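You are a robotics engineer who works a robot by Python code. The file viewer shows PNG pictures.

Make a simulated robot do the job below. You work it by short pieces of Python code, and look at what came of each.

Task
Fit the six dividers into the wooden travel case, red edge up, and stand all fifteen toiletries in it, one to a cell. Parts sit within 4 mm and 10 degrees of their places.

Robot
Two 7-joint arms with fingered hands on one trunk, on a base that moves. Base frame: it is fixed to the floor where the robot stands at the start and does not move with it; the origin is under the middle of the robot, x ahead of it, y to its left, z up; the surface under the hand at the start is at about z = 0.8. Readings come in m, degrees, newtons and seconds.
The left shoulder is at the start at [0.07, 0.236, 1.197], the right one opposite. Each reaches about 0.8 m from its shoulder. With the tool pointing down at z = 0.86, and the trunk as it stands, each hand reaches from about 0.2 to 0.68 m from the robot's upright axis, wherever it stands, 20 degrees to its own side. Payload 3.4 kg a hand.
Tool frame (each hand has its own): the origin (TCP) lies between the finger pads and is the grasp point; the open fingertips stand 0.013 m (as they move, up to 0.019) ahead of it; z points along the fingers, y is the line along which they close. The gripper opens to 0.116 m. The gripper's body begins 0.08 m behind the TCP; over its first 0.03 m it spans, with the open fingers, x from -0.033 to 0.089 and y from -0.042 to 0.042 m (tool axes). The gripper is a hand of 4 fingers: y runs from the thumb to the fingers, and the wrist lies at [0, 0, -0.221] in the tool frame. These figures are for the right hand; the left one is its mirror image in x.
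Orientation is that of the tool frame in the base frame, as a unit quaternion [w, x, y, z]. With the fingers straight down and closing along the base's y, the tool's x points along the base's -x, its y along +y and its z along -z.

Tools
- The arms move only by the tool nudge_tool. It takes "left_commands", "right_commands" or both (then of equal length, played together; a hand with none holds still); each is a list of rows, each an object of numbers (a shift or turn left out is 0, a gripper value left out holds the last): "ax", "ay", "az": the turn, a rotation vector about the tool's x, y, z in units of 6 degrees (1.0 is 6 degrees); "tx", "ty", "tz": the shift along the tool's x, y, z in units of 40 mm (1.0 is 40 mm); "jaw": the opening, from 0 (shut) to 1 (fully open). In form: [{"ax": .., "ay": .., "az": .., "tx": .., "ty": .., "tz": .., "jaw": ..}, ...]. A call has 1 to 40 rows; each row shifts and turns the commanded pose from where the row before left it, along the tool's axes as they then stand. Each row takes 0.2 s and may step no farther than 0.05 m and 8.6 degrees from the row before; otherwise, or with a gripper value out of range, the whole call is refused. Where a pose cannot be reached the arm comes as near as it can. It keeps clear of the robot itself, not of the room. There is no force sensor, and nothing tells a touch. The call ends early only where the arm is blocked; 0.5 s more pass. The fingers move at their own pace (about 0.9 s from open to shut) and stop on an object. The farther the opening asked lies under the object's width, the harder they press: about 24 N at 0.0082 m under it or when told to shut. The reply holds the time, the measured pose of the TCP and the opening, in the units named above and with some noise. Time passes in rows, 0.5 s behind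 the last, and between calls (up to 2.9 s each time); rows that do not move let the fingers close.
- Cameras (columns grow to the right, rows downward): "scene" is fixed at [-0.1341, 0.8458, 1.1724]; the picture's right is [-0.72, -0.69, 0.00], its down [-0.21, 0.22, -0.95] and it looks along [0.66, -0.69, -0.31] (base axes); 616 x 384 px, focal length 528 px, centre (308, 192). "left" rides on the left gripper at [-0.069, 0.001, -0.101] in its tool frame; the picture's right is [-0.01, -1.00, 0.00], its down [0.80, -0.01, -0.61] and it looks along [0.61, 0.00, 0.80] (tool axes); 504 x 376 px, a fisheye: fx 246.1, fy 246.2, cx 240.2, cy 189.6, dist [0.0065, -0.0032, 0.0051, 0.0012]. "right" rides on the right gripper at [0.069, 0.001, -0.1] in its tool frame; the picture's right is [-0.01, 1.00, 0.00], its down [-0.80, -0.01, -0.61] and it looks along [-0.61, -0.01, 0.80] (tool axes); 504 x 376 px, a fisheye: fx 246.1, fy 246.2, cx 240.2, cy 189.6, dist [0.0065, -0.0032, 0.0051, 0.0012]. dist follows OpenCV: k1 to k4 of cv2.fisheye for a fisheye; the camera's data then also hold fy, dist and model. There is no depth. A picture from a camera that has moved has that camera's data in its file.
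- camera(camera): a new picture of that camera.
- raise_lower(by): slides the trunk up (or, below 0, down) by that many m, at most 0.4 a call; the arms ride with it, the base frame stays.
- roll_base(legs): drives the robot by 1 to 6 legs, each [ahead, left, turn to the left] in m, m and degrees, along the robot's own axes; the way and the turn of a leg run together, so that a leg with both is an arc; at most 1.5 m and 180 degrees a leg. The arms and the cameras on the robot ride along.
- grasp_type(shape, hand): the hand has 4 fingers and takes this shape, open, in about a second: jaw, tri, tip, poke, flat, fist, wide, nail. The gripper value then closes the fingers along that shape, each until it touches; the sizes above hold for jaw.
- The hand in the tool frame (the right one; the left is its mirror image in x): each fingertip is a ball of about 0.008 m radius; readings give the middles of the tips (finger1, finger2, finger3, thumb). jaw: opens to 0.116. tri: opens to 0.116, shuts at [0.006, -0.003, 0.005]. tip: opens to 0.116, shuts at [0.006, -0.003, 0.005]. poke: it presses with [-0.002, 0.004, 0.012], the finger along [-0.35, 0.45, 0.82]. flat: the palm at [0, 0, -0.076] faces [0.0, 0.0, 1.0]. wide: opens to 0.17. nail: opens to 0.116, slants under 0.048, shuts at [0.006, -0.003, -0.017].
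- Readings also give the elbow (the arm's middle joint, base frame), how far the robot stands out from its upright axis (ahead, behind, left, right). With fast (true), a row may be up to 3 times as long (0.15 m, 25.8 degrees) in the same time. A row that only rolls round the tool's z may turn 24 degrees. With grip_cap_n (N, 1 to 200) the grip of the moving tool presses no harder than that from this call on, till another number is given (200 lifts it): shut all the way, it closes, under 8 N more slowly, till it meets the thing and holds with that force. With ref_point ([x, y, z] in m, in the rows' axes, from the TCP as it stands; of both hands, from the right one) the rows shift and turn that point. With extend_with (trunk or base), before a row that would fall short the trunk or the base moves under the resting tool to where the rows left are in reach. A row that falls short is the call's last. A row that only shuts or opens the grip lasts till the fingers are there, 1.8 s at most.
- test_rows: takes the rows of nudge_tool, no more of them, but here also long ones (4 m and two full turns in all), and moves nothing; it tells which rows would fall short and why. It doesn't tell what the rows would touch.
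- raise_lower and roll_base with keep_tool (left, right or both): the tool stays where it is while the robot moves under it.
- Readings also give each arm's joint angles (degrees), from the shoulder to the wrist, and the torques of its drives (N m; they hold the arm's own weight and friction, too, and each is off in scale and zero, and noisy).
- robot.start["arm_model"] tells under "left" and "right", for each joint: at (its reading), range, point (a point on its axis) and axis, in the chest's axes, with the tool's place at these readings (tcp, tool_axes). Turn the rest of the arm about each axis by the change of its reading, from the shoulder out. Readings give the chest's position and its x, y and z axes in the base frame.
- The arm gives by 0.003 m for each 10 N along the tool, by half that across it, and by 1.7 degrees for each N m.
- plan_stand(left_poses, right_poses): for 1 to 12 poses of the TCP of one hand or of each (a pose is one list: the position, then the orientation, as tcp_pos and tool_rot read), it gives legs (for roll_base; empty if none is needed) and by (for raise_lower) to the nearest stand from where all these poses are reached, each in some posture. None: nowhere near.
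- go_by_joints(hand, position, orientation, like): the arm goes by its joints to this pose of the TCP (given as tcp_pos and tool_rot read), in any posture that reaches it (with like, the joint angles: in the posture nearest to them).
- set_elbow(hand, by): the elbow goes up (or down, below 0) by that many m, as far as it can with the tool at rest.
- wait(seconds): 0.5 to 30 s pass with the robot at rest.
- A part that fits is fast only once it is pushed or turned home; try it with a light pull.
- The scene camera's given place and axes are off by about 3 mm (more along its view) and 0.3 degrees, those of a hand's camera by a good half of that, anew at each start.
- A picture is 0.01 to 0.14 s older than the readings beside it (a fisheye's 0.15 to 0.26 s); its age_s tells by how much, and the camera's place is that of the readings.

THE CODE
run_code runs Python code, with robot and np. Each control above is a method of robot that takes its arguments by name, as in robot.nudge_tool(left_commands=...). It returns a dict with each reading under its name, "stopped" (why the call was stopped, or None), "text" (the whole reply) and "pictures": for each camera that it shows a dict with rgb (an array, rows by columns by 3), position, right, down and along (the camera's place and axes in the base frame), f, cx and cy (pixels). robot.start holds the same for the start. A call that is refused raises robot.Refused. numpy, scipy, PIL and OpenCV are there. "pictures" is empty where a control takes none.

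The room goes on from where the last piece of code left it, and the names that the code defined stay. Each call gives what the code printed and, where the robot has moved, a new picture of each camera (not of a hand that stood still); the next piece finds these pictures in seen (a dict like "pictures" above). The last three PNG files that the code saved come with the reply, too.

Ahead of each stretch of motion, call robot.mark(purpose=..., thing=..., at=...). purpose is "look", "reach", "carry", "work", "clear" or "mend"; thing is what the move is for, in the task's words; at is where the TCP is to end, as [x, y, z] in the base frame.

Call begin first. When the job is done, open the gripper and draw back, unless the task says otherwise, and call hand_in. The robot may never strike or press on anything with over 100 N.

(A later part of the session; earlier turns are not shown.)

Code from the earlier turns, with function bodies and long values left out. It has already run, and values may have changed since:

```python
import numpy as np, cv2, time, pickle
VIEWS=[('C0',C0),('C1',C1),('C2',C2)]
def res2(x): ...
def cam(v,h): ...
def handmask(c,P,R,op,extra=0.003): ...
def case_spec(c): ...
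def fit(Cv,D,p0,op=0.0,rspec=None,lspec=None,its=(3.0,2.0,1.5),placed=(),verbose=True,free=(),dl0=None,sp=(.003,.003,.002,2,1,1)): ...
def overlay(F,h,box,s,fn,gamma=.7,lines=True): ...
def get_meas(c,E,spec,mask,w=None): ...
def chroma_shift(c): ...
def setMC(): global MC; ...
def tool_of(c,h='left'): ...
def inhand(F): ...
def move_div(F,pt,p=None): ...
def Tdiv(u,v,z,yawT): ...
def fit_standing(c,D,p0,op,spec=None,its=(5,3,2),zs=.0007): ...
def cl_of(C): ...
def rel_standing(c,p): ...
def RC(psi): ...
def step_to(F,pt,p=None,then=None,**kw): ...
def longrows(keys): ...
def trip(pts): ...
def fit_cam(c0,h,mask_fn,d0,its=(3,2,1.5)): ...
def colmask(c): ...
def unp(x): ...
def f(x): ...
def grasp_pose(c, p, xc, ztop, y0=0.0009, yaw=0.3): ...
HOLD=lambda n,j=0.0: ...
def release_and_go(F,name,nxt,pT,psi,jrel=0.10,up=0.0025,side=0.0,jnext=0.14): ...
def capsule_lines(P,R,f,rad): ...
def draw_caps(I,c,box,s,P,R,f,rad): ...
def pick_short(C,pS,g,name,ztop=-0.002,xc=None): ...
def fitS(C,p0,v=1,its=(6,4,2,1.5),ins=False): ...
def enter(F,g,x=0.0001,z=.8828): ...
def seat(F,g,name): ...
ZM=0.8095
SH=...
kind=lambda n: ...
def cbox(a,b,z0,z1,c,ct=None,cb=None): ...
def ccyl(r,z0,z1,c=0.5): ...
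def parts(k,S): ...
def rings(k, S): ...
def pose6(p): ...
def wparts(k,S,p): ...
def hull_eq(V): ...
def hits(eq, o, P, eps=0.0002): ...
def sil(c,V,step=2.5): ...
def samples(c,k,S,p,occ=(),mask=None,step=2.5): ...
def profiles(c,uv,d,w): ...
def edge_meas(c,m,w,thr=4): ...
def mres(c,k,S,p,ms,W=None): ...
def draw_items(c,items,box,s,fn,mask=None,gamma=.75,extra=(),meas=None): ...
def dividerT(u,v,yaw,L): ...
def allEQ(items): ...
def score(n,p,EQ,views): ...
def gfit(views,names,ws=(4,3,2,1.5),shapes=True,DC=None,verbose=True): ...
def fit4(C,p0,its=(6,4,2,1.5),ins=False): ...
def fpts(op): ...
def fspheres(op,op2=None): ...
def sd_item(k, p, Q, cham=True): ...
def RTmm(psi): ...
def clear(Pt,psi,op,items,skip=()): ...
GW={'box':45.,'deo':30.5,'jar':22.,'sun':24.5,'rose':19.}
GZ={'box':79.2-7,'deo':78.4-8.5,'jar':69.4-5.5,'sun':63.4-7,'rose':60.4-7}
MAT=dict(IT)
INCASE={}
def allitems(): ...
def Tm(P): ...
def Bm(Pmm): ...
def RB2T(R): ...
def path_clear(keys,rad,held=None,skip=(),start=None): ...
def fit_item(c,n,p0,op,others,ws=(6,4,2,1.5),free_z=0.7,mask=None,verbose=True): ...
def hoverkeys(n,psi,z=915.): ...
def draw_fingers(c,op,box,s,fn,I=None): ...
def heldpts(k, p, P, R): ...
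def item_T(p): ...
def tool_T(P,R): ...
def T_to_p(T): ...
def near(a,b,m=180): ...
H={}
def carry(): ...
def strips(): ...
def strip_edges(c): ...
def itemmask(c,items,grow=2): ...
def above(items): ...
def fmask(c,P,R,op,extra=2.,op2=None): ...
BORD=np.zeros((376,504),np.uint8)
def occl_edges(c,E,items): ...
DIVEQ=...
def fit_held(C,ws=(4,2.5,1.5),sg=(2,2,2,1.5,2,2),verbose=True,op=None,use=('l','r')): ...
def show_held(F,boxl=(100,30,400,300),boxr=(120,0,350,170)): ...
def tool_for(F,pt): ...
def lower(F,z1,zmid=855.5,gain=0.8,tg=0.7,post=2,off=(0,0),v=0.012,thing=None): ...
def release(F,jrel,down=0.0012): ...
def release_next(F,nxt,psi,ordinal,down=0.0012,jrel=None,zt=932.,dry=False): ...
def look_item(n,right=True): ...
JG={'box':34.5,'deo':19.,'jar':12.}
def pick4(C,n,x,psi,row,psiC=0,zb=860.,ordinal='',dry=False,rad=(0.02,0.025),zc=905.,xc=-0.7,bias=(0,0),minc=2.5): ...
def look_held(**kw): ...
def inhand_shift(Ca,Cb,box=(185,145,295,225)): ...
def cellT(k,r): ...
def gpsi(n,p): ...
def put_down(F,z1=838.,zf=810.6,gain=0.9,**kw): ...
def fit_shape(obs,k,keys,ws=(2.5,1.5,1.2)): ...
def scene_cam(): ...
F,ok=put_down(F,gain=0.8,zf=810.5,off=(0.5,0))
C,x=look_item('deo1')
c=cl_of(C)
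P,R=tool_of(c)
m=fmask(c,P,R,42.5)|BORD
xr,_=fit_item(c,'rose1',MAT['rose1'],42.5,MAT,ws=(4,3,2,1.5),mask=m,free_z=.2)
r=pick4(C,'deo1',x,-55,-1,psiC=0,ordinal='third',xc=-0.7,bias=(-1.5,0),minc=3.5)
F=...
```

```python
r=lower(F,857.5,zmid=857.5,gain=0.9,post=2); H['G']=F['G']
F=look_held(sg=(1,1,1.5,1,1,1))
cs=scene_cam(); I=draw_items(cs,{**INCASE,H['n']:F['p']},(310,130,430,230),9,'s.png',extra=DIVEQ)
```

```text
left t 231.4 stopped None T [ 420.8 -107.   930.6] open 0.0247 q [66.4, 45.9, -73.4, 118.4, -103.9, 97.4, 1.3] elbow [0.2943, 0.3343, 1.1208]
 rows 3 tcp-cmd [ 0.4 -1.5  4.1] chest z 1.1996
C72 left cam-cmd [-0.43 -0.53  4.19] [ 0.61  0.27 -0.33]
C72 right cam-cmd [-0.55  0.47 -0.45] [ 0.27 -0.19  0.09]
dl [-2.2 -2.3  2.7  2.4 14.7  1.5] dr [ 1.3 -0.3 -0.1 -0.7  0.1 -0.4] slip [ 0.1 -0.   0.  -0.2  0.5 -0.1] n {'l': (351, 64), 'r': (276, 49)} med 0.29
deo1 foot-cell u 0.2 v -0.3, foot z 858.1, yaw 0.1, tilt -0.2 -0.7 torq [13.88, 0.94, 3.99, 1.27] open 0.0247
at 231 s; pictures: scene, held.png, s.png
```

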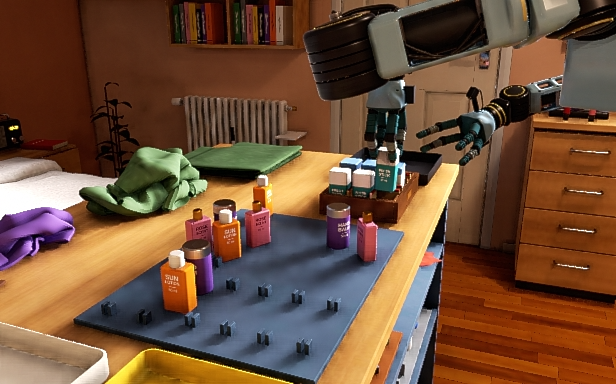

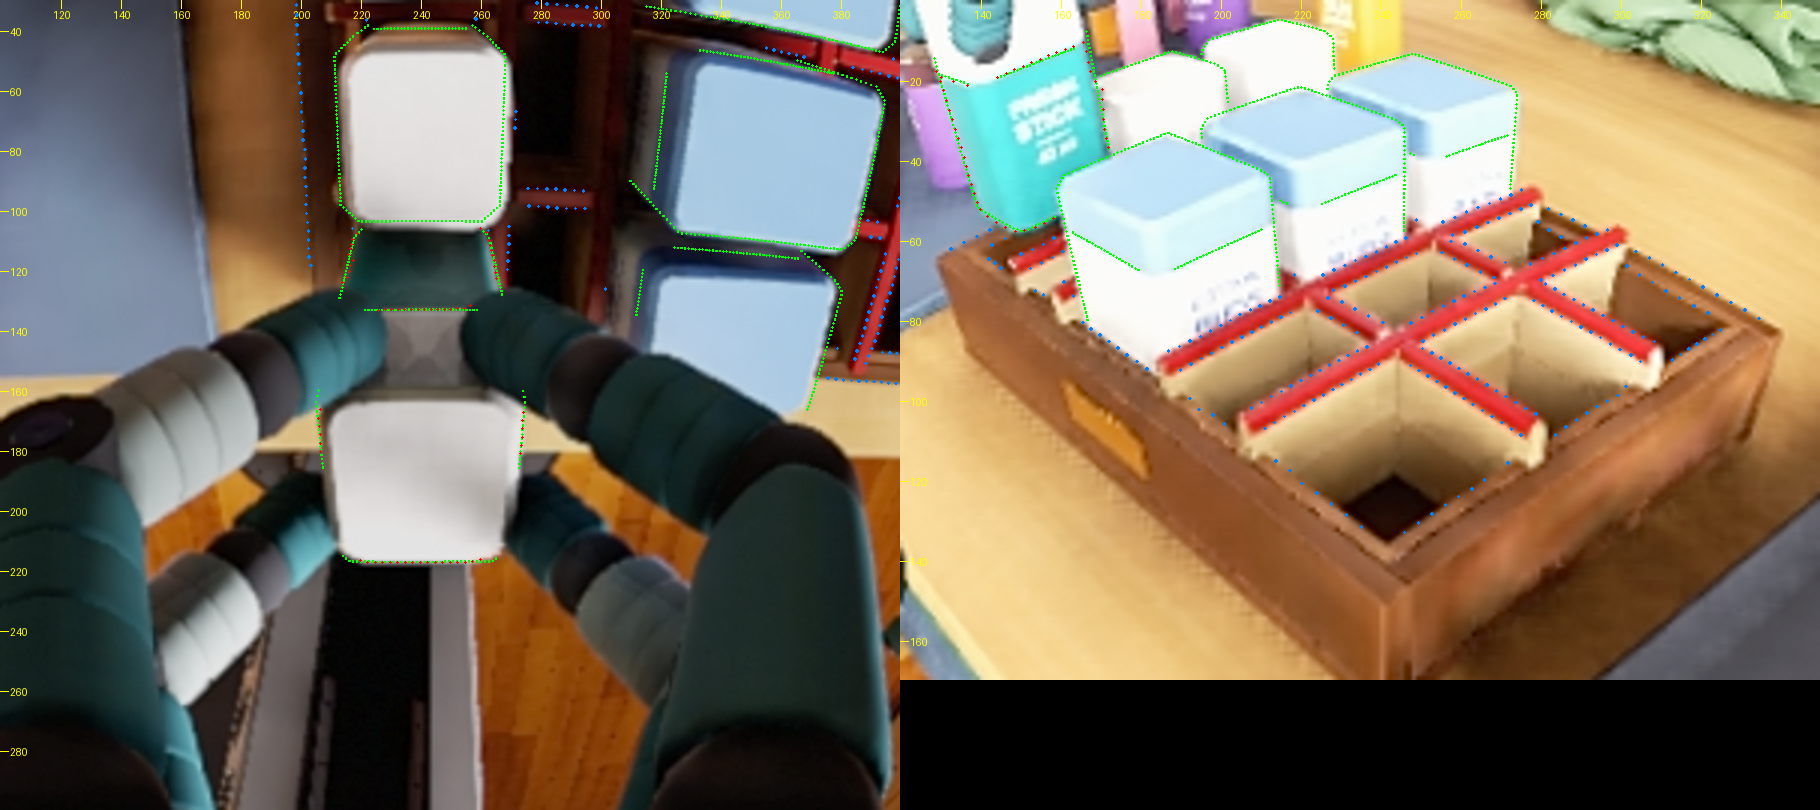

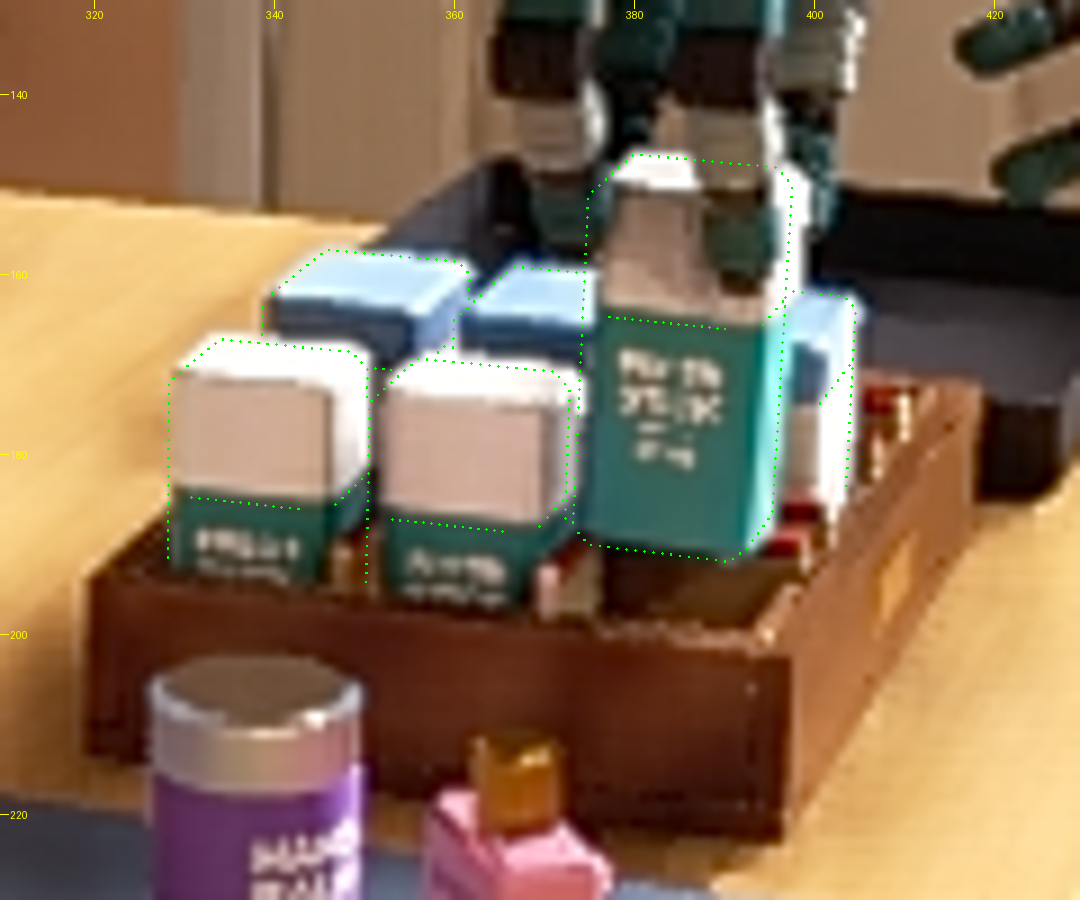

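```python
F,ok=put_down(F,gain=0.8,zf=810.5,off=(0.4,0),tg=0.3); print(ok)
def case_shift(Ca,Cb,box=(225,120,345,170)):
    g=lambda C:cv2.cvtColor(C['right']['rgb'],cv2.COLOR_RGB2GRAY).astype(np.float32)[box[1]:box[3],box[0]:box[2]]
    w=np.eye(2,3,dtype=np.float32); cv2.findTransformECC(g(Ca),g(Cb),w,cv2.MOTION_TRANSLATION); return w[:,2].round(2)
V=dict(VIEWS); print([case_shift(V['C48'],V[k]) for k in ['C54','C61','C66','C70',VIEWS[-1][0]]],[case_shift(V['C48'],V[k],(300,20,380,70)) for k in ['C54','C61','C66','C70',VIEWS[-1][0]]])
```

```text
left t 232.9 stopped None T [ 419.9 -104.2  910.7] open 0.0244 q [64.6, 46.1, -74.8, 117.9, -106.3, 95.3, 0.8] elbow [0.2916, 0.3319, 1.1128]
 rows 7 tcp-cmd [-0.9  1.3  3.7] chest z 1.1996
C73 left cam-cmd [-0.01  0.97  4.64] [ 0.77  0.01 -0.2 ]
C73 right cam-cmd [-0.57  0.47 -0.45] [ 0.27 -0.19  0.09]
dl [-1.5 -1.2  2.9 -0.6 10.5  6.2] dr [ 1.2 -0.3 -0.3 -1.   0.3 -0.6] slip [ 0.2 -0.  -0.2 -0.1  0.1 -0. ] n {'l': (328, 55), 'r': (273, 28)} med 0.31
deo1 foot-cell u -0.7 v 1.5, foot z 839.5, yaw -0.1, tilt 0.1 -0.6 torq [13.86, 1.23, 3.91, 1.96] open 0.0244
left t 234.7 stopped None T [ 420.6 -105.5  882.7] open 0.0244 q [62.0, 45.6, -77.0, 115.9, -109.6, 92.2, -0.3] elbow [0.2906, 0.3301, 1.1082]
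 rows 7 tcp-cmd [ 0.2 -0.4  3.1] chest z 1.1996
C74 left cam-cmd [0.27 0.   4.73] [ 0.74 -0.08 -0.15]
C74 right cam-cmd [-0.77  0.44 -0.45] [ 0.27 -0.2   0.09]
dl [ 0.5 -1.4  2.6  0.2  2.  -0.2] dr [ 1.4 -0.3 -0.4 -0.8 -0.1 -0.7] slip [ 1.   0.1 -0.9 -0.   0.  -0. ] n {'l': (242, 30), 'r': (273, 11)} med 0.2
deo1 foot-cell u -1.3 v 0.4, foot z 811.6, yaw -0.1, tilt 0.6 -0.4 torq [13.0, 0.69, 3.56, 2.02] open 0.0244
True
[array([0.02, 0.37], dtype=float32), array([0.02, 0.19], dtype=float32), array([-0.1 , -0.27], dtype=float32), array([-0.12, -0.11], dtype=float32), array([-0.35, -0.59], dtype=float32)] [array([0.14, 0.09], dtype=float32), array([0.06, 0.06], dtype=float32), array([-0.07, -0.03], dtype=float32), array([-0.04, -0.02], dtype=float32), array([-0.24, -0.05], dtype=float32)]
at 235 s; pictures: scene, left, held.png
```

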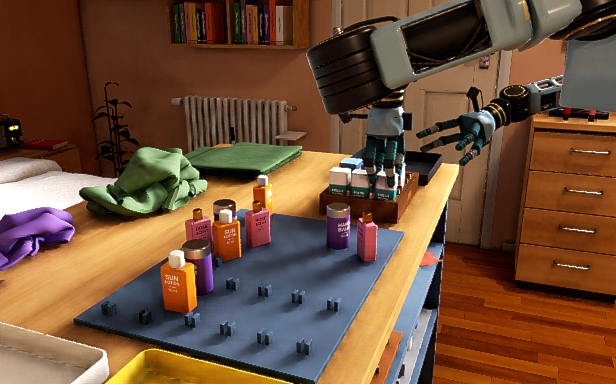

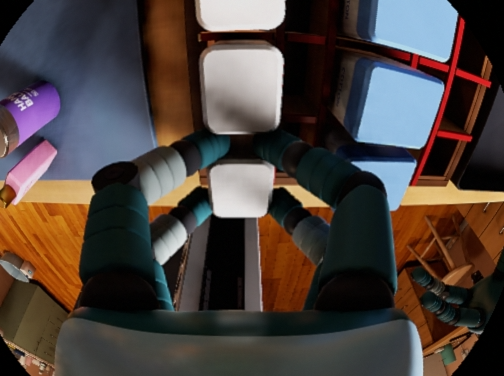

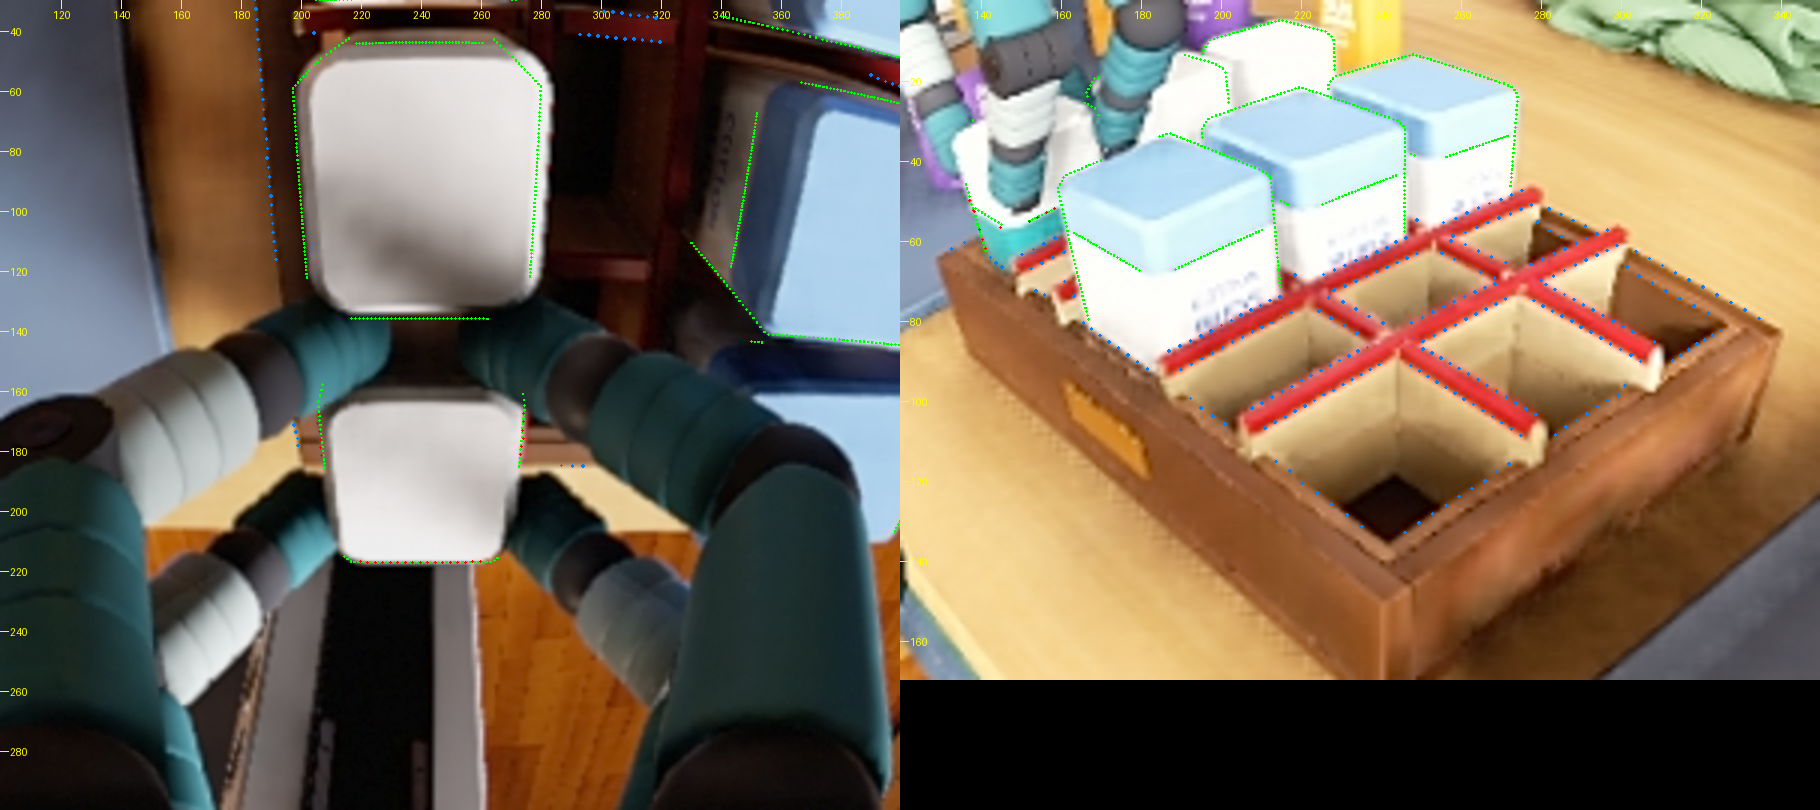

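```python
GW['jar']=26.
for n in ['jar1','jar2','jar3']:
    p=MAT[n]; print(n,[(ps,round(float(clear((p[0],p[1],ZM*1e3+GZ['jar']+5),ps,38,MAT,[n])[0]),1)) for ps in range(-90,91,10)])
r=release_next(F,'jar1',-10,'first',down=0.0008,jrel=39/116)
C,x=look_item('jar1')
```

```text
jar1 [(-90, 1.7), (-80, -1.7), (-70, -1.2), (-60, 2.7), (-50, 7.3), (-40, 12.5), (-30, 18.0), (-20, 23.7), (-10, 19.5), (0, 13.8), (10, 8.1), (20, 2.9), (30, -1.1), (40, -1.7), (50, 1.4), (60, 5.8), (70, 10.7), (80, 6.8), (90, 1.7)]
jar2 [(-90, 6.7), (-80, 4.4), (-70, -0.2), (-60, -2.1), (-50, -0.9), (-40, 0.3), (-30, 2.5), (-20, 5.6), (-10, 9.5), (0, 4.0), (10, -0.0), (20, -0.8), (30, 1.0), (40, 0.8), (50, -2.1), (60, -0.6), (70, 0.2), (80, 1.9), (90, 6.7)]
jar3 [(-90, 11.2), (-80, 9.3), (-70, 3.8), (-60, -1.1), (-50, -3.9), (-40, -5.0), (-30, -7.5), (-20, -7.9), (-10, -5.2), (0, -0.2), (10, -2.6), (20, -5.6), (30, -7.9), (40, -7.3), (50, -3.9), (60, -1.8), (70, 1.4), (80, 6.0), (90, 11.2)]
path (np.float64(6.5), 'deo2', array([ 420., -106.,  890.])) (np.float64(3.4), 'deo1', array([ 420., -106.,  881.]))
left t 235.9 stopped None T [ 420.3 -104.8  881.5] open 0.0397 q [61.9, 45.6, -77.1, 115.9, -109.8, 92.0, -0.3] elbow [0.2906, 0.3301, 1.1082]
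 rows 2 tcp-cmd [0.  1.1 0.9] chest z 1.1996
left t 239.0 stopped None T [454.8  69.1 916.3] open 0.038 q [58.4, 83.1, -69.5, 127.3, -99.7, 83.7, -33.8] elbow [0.1573, 0.4217, 1.1779]
 rows 12 tcp-cmd [ 1.7 -0.8  1.3] chest z 1.2006
C75 left cam-cmd [ 1.87 -0.01  0.14] [0.18 0.09 0.08]
C75 right cam-cmd [-0.4   0.87 -0.39] [ 0.24 -0.17  0.09]
jar1 fit [454.7  68.   13.3  -2.6] was [453.1  69.9  13.3] n 114 med 0.29
at 239 s; pictures: scene, left, item.png
```

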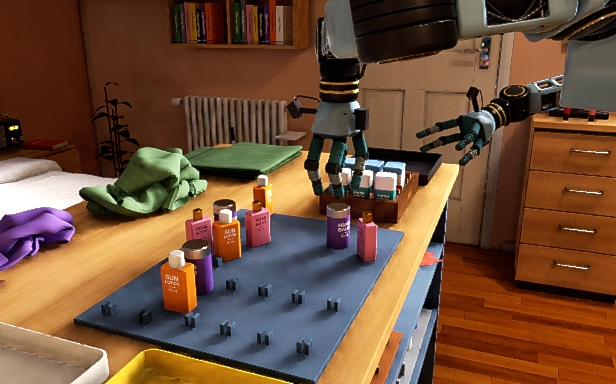

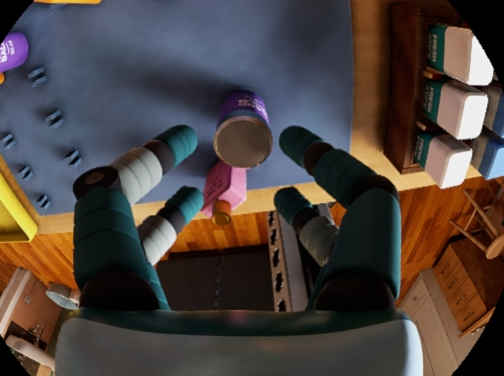

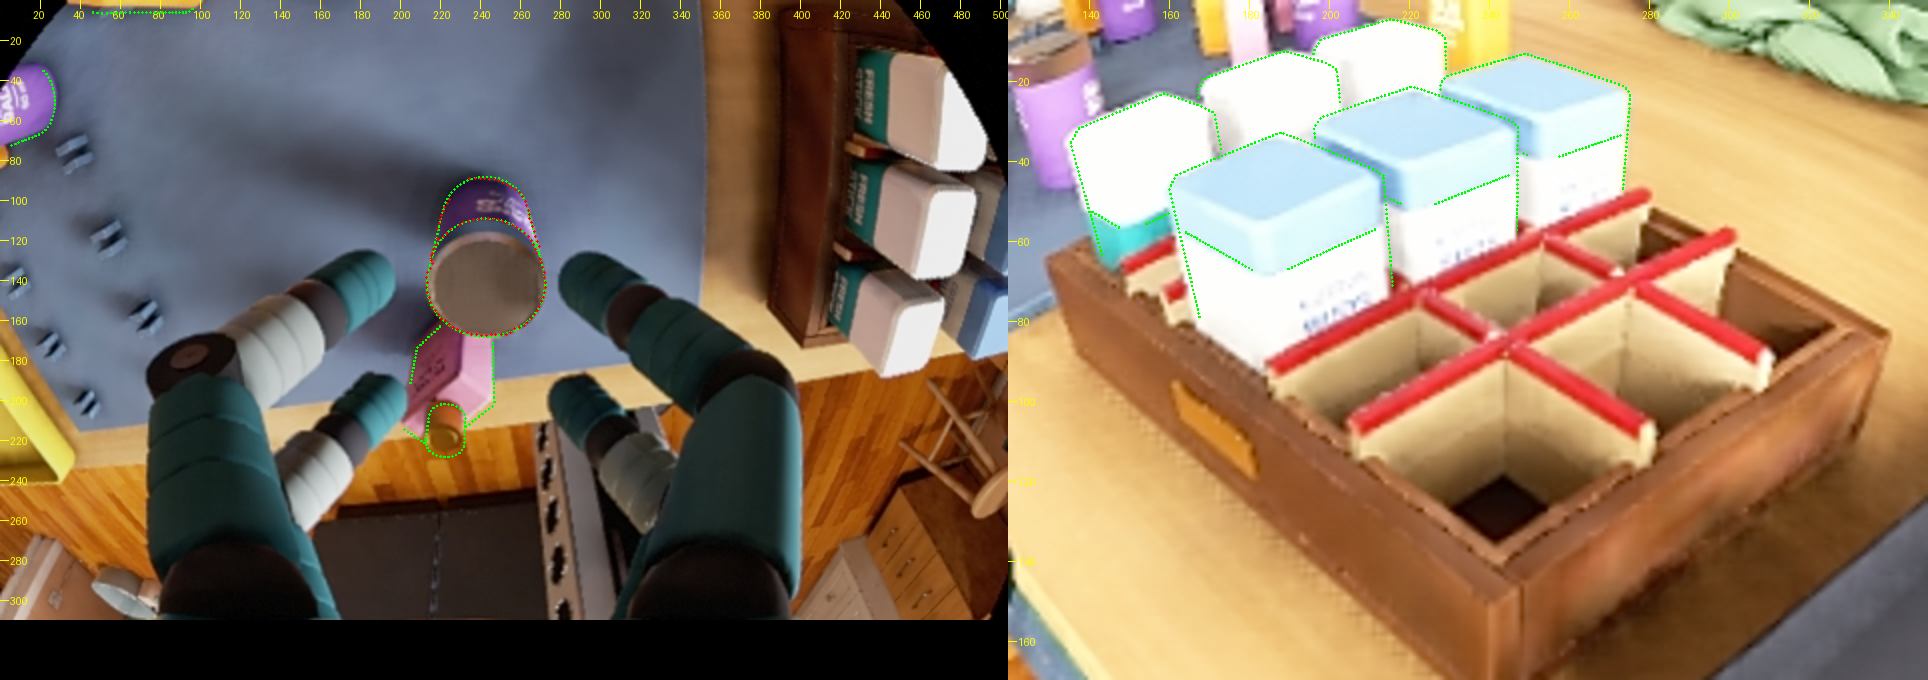

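```python
c=cl_of(C); P,R=tool_of(c); m=fmask(c,P,R,38)|BORD
def vobs(v,n,op):
    c_=cam(v,'left'); return (c_,fmask(c_,*tool_of(c_),op)|BORD,MAT[n],[e for q,L in allEQ(MAT).items() if q!=n for e in L])
S,X,MS=fit_shape([(c,m,x,[]),vobs('C61','jar3',42.5),vobs('C61','jar2',42.5),vobs('C48','jar1',57),vobs('C13','jar3',18)],'jar',['r','rl','hb','H'],ws=(3,2,1.5,1.2))
SH['jar'].update(S)
x,ms=fit_item(c,'jar1',X[0],38,MAT,mask=m,ws=(2,1.5),free_z=.4)
draw_items(c,{'jar1':x},(180,70,300,190),7,'a.png',meas=ms)
```

```text
{'r': 18.9, 'rl': 19.0, 'H': 67.7, 'hb': 55.0} [[455.1  67.9  30.5  -0.3]
 [585.2 282.5   1.3   0. ]
 [636.4 120.8  -2.4   0.1]
 [455.1  68.   20.1  -0.2]
 [585.1 282.5  -4.3   1.1]] 0.38
jar1 fit [455.2  67.9  31.1  -0.2] was [455.1  67.9  30.5] n 108 med 0.33
at 239 s; pictures: a.png
```

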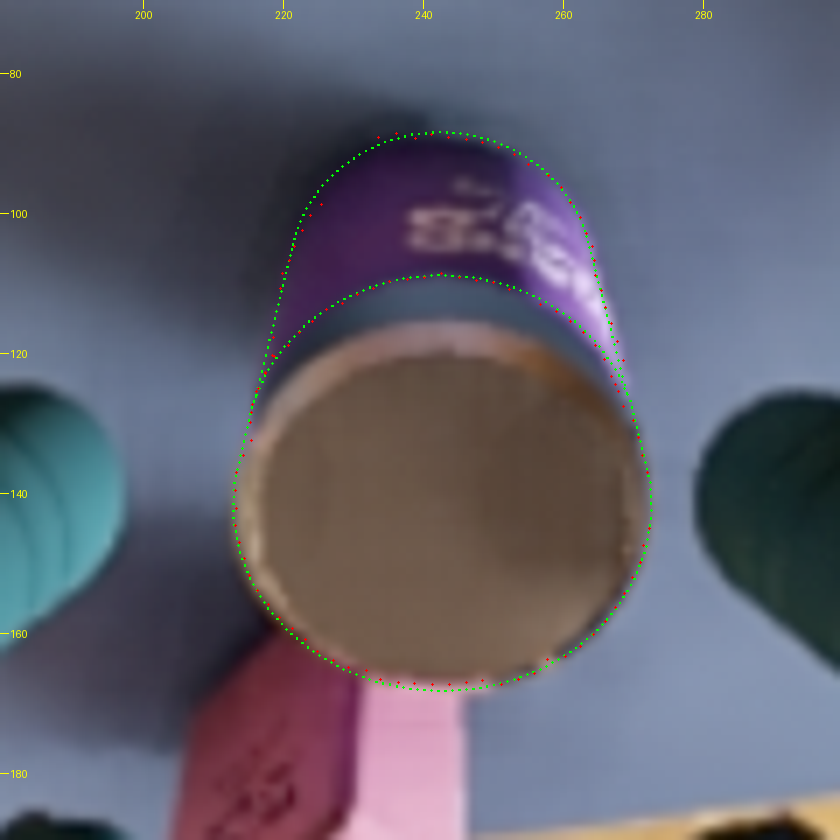

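```python
SH['jar'].update(H=68.0); GZ['jar']=59.; JG['jar']=13.
x[2]=0
r=pick4(C,'jar1',x,-10,1,psiC=0,ordinal='first',xc=-1.0,minc=3.5,rad=(0.02,0.035))
if r: F=look_held()
```

```text
descent (np.float64(19.3), 'rose1', array([454.,  68., 873.])) own (np.float64(4.9), 'jar1', array([454.,  68., 873.])) carry (np.float64(16.1), 'rose1', array([454.,  68., 873.]))
left t 241.4 stopped None T [453.1  67.5 874.6] open 0.0169 q [54.0, 80.6, -72.6, 124.8, -105.3, 78.6, -33.0] elbow [0.1637, 0.4176, 1.1633]
 rows 7 tcp-cmd [-1.  -0.1  1.3] chest z 1.2006
opening 16.9 [[-0.0185, 0.0155, 0.0039], [0.0189, 0.0163, 0.0041], [0.0187, -0.0167, 0.0035], [-0.0187, -0.0143, 0.0042]]
left t 246.6 stopped None T [ 510.3 -257.   925.6] open 0.0173 q [75.9, 12.0, -77.1, 68.6, -106.4, 93.7, -13.0] elbow [0.3699, 0.1849, 1.1357]
 rows 18 tcp-cmd [-1.3  4.1  1.6] chest z 1.1957
C76 left cam-cmd [-0.83  2.96  2.67] [-0.24  0.14 -0.23]
C76 right cam-cmd [-0.12  0.55 -0.14] [ 0.19 -0.41  0.13]
dl [ 0.4 -1.   0.5 -1.9  5.   3.5] dr [ 1.1  0.4 -0.9 -2.9 -1.4  1.4] slip [-0.1 -0.1 -0.1  0.2 -0.3 -0.3] n {'l': (133, 52), 'r': (251, 56)} med 0.23
jar1 foot-cell u 0.4 v 1.3, foot z 861.6, yaw 9.5, tilt -0.4 0.0 torq [20.25, -0.98, 3.76, 1.78] open 0.0173
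at 247 s; pictures: scene, left, held.png
```

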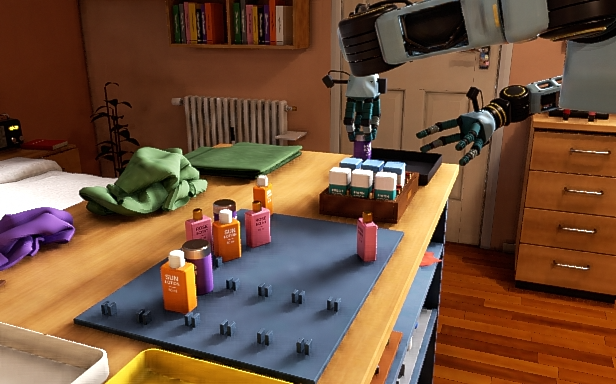

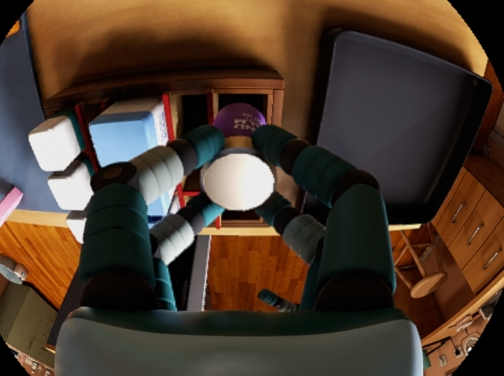

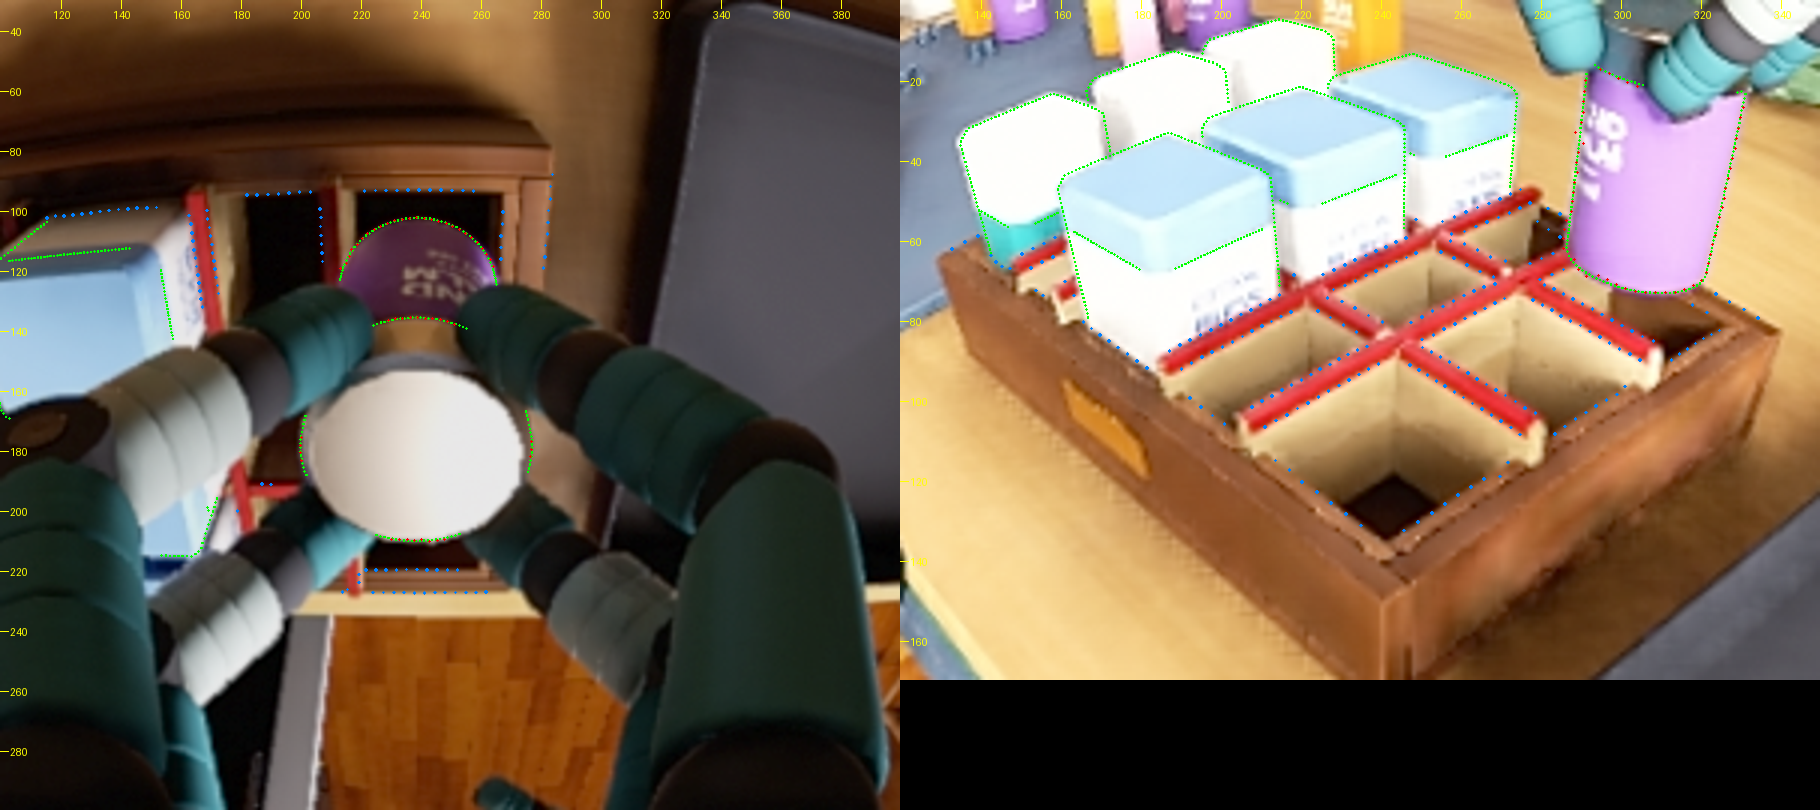

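```python
F,ok=put_down(F,gain=0.8,zf=810.5); print(ok)
```

```text
left t 248.7 stopped None T [ 509.6 -260.8  901.7] open 0.0173 q [74.2, 10.6, -78.6, 66.1, -107.5, 91.5, -13.8] elbow [0.3672, 0.1759, 1.1255]
 rows 7 tcp-cmd [-1.2 -0.3 -0.4] chest z 1.1957
C77 left cam-cmd [-1.07 -1.24  0.53] [0.7  0.13 0.08]
C77 right cam-cmd [-0.12  0.55 -0.14] [ 0.19 -0.41  0.13]
dl [-0.7 -1.1  0.3  0.3  5.4  0.6] dr [ 1.2  0.6 -1.2 -2.9 -1.1  1.3] slip [-0.   0.2 -0.  -0.2  0.  -0.1] n {'l': (144, 37), 'r': (244, 31)} med 0.21
jar1 foot-cell u -0.5 v -0.4, foot z 837.6, yaw 9.6, tilt 0.1 0.1 torq [20.43, -1.34, 3.72, 1.75] open 0.0173
left t 250.6 stopped None T [ 509.6 -259.5  875.4] open 0.0173 q [72.0, 10.2, -80.1, 64.5, -109.1, 88.1, -14.4] elbow [0.362, 0.1758, 1.1195]
 rows 6 tcp-cmd [-1.1  1.8  0.8] chest z 1.1957
C78 left cam-cmd [-0.09 -1.02  0.05] [ 0.1  -0.42 -0.28]
C78 right cam-cmd [-0.33  0.52 -0.14] [ 0.19 -0.42  0.12]
dl [-0.9 -0.7  0.4  0.   4.2 -4.9] dr [ 1.2  0.7 -1.  -2.2 -1.   0.6] slip [ 0.3  0.3  0.8 -0.   0.   0. ] n {'l': (146, 25), 'r': (228, 9)} med 0.19
jar1 foot-cell u 0.8 v -0.3, foot z 810.6, yaw 9.9, tilt 0.3 -0.3 torq [18.71, -1.38, 2.95, 1.6] open 0.0173
True
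at 251 s; pictures: scene, left, held.png
```

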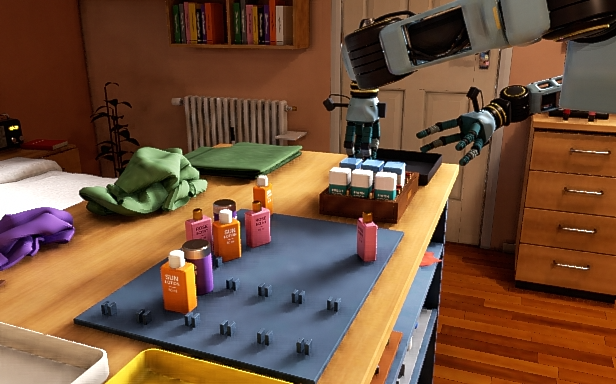

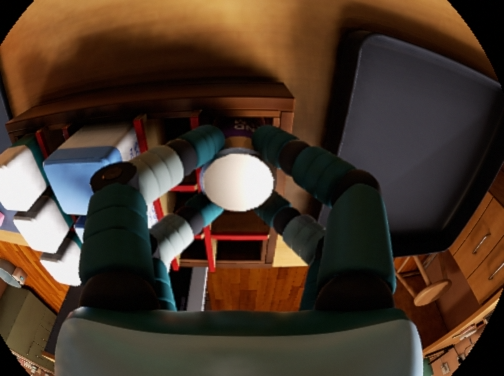

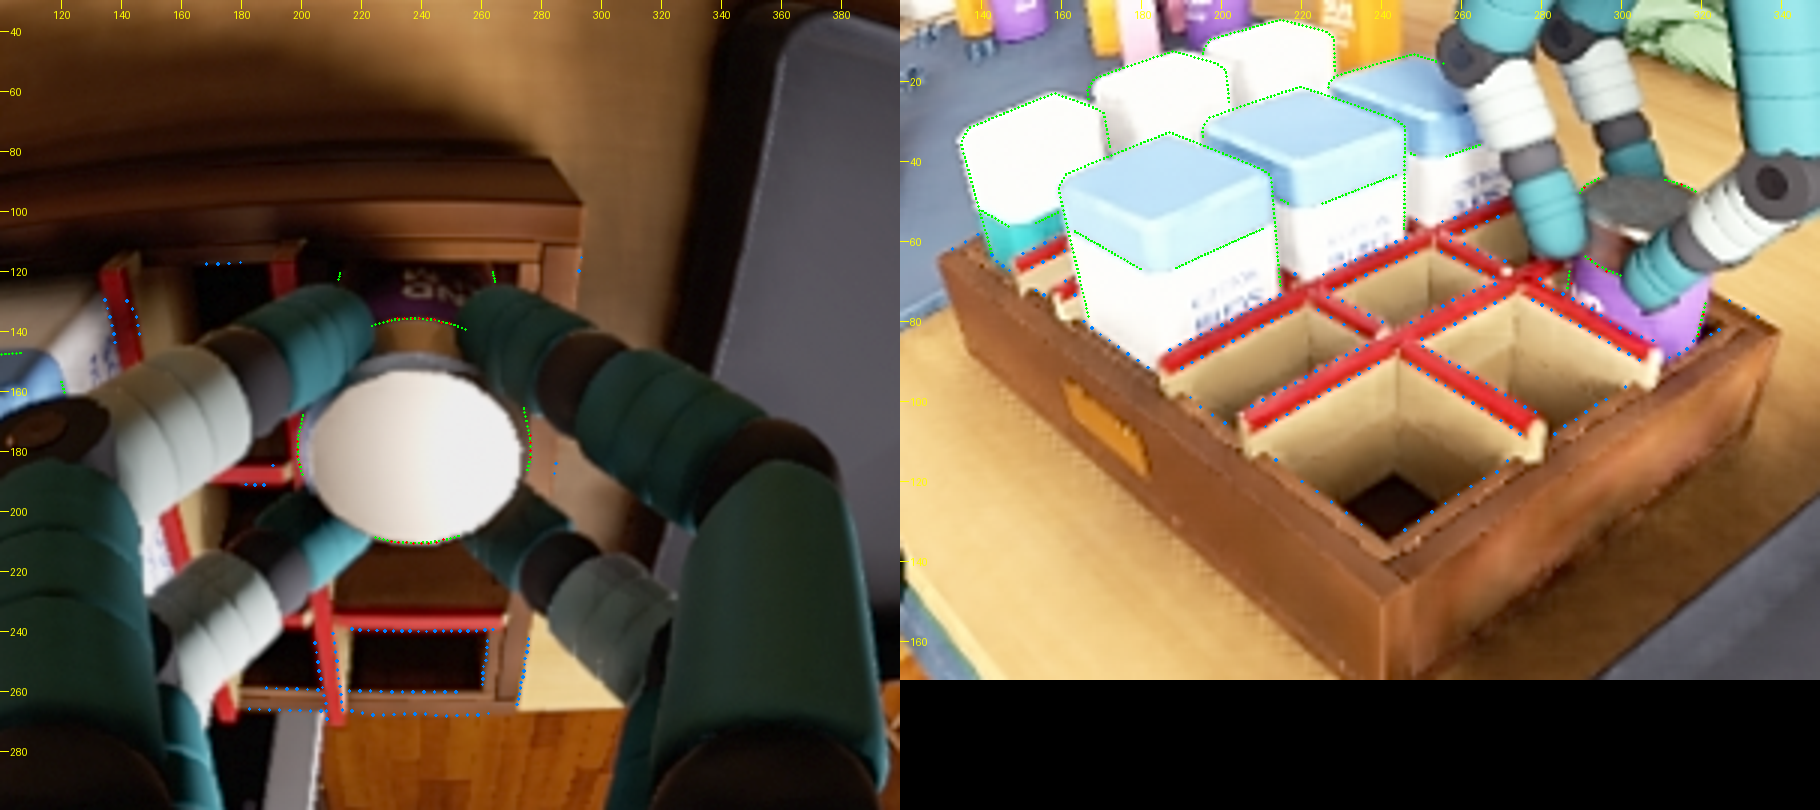

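```python
r=release_next(F,'jar2',-11,'second',down=-0.0003,jrel=33/116)
C,x=look_item('jar2')
```

```text
path (np.float64(15.7), 'box1', array([ 511., -262.,  874.])) (np.float64(2.3), 'jar1', array([ 511., -262.,  881.]))
left t 251.8 stopped None T [ 510.5 -260.9  874.7] open 0.0341 q [71.9, 10.3, -80.2, 64.7, -109.2, 88.1, -14.3] elbow [0.3658, 0.1761, 1.1161]
 rows 2 tcp-cmd [-0.4  0.9  0.5] chest z 1.1956
left t 256.4 stopped None T [634.4 120.  915.4] open 0.0361 q [69.6, 64.1, -71.9, 78.2, -98.4, 87.9, -66.5] elbow [0.2402, 0.3859, 1.1536]
 rows 18 tcp-cmd [-0.8 -1.1  0.4] chest z 1.1965
C79 left cam-cmd [-0.57 -1.76  0.98] [-0.05  0.24 -0.43]
C79 right cam-cmd [-1.2   1.77  0.92] [ 0.12 -0.31  0.16]
jar2 fit [637.1 118.1  -1.   -0.9] was [635.2 121.   -1. ] n 110 med 0.35
at 256 s; pictures: scene, left, item.png
```

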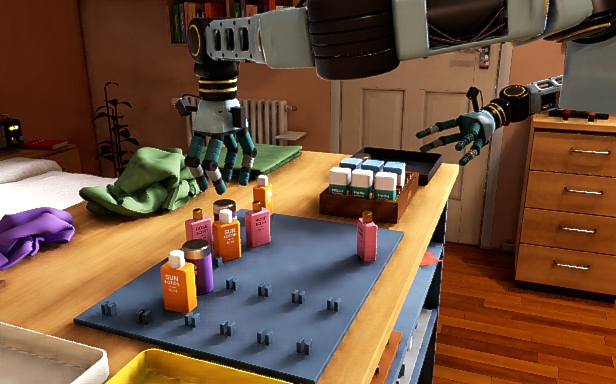

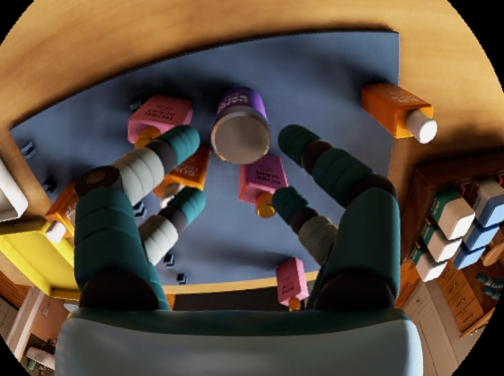

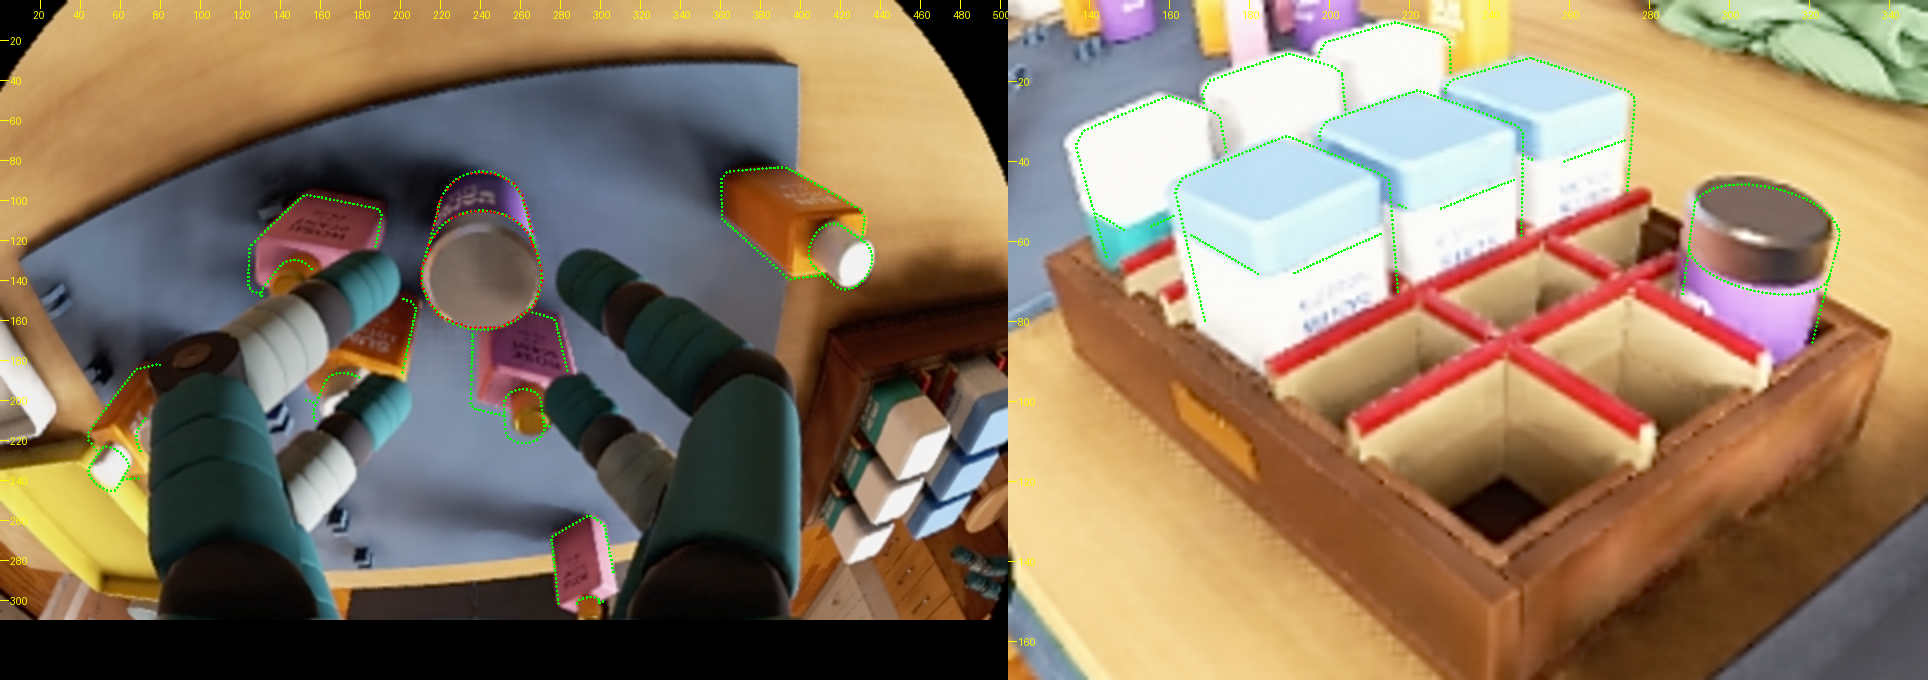

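```python
x[2]=0
r=pick4(C,'jar2',x,-11,0,psiC=0,ordinal='second',xc=-1.0,minc=3.5,rad=(0.02,0.025),bias=(-1,-1.5))
if r: F=look_held()
```

```text
descent (np.float64(11.2), 'rose3', array([636., 118., 873.])) own (np.float64(4.9), 'jar2', array([636., 118., 873.])) carry (np.float64(7.4), 'jar1', array([ 466., -263.,  942.]))
left t 259.3 stopped None T [636.8 118.  872. ] open 0.0192 q [65.5, 62.1, -73.3, 75.4, -99.9, 81.9, -66.5] elbow [0.2435, 0.3821, 1.1407]
 rows 8 tcp-cmd [ 0.8  0.2 -0.6] chest z 1.1965
opening 19.2 [[-0.0192, 0.0157, 0.003], [0.0188, 0.0145, 0.0036], [0.0189, -0.0151, 0.0027], [-0.0193, -0.0136, 0.0034]]
left t 264.1 stopped None T [ 468.6 -263.4  922.8] open 0.0191 q [74.6, 13.0, -78.7, 77.9, -106.6, 94.4, -4.4] elbow [0.3655, 0.1879, 1.1295]
 rows 20 tcp-cmd [ 3.1 -0.3 -1.2] chest z 1.1988
C80 left cam-cmd [ 2.56  0.08 -1.3 ] [0.17 0.   0.01]
C80 right cam-cmd [ 0.38 -1.12 -1.52] [ 0.2  -0.3   0.15]
dl [ 1.2  0.4  0.7 -0.4  1.5  1. ] dr [-0.1 -0.7 -1.9 -1.7 -0.8  0.7] slip [ 0.1  0.   2.7 -0.6 -0.7  0.7] n {'l': (236, 51), 'r': (188, 61)} med 0.21
jar2 foot-cell u 2.7 v -3.2, foot z 861.1, yaw 11.8, tilt -0.4 -0.7 torq [19.64, -1.11, 4.1, 1.89] open 0.0191
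at 264 s; pictures: scene, left, held.png
```

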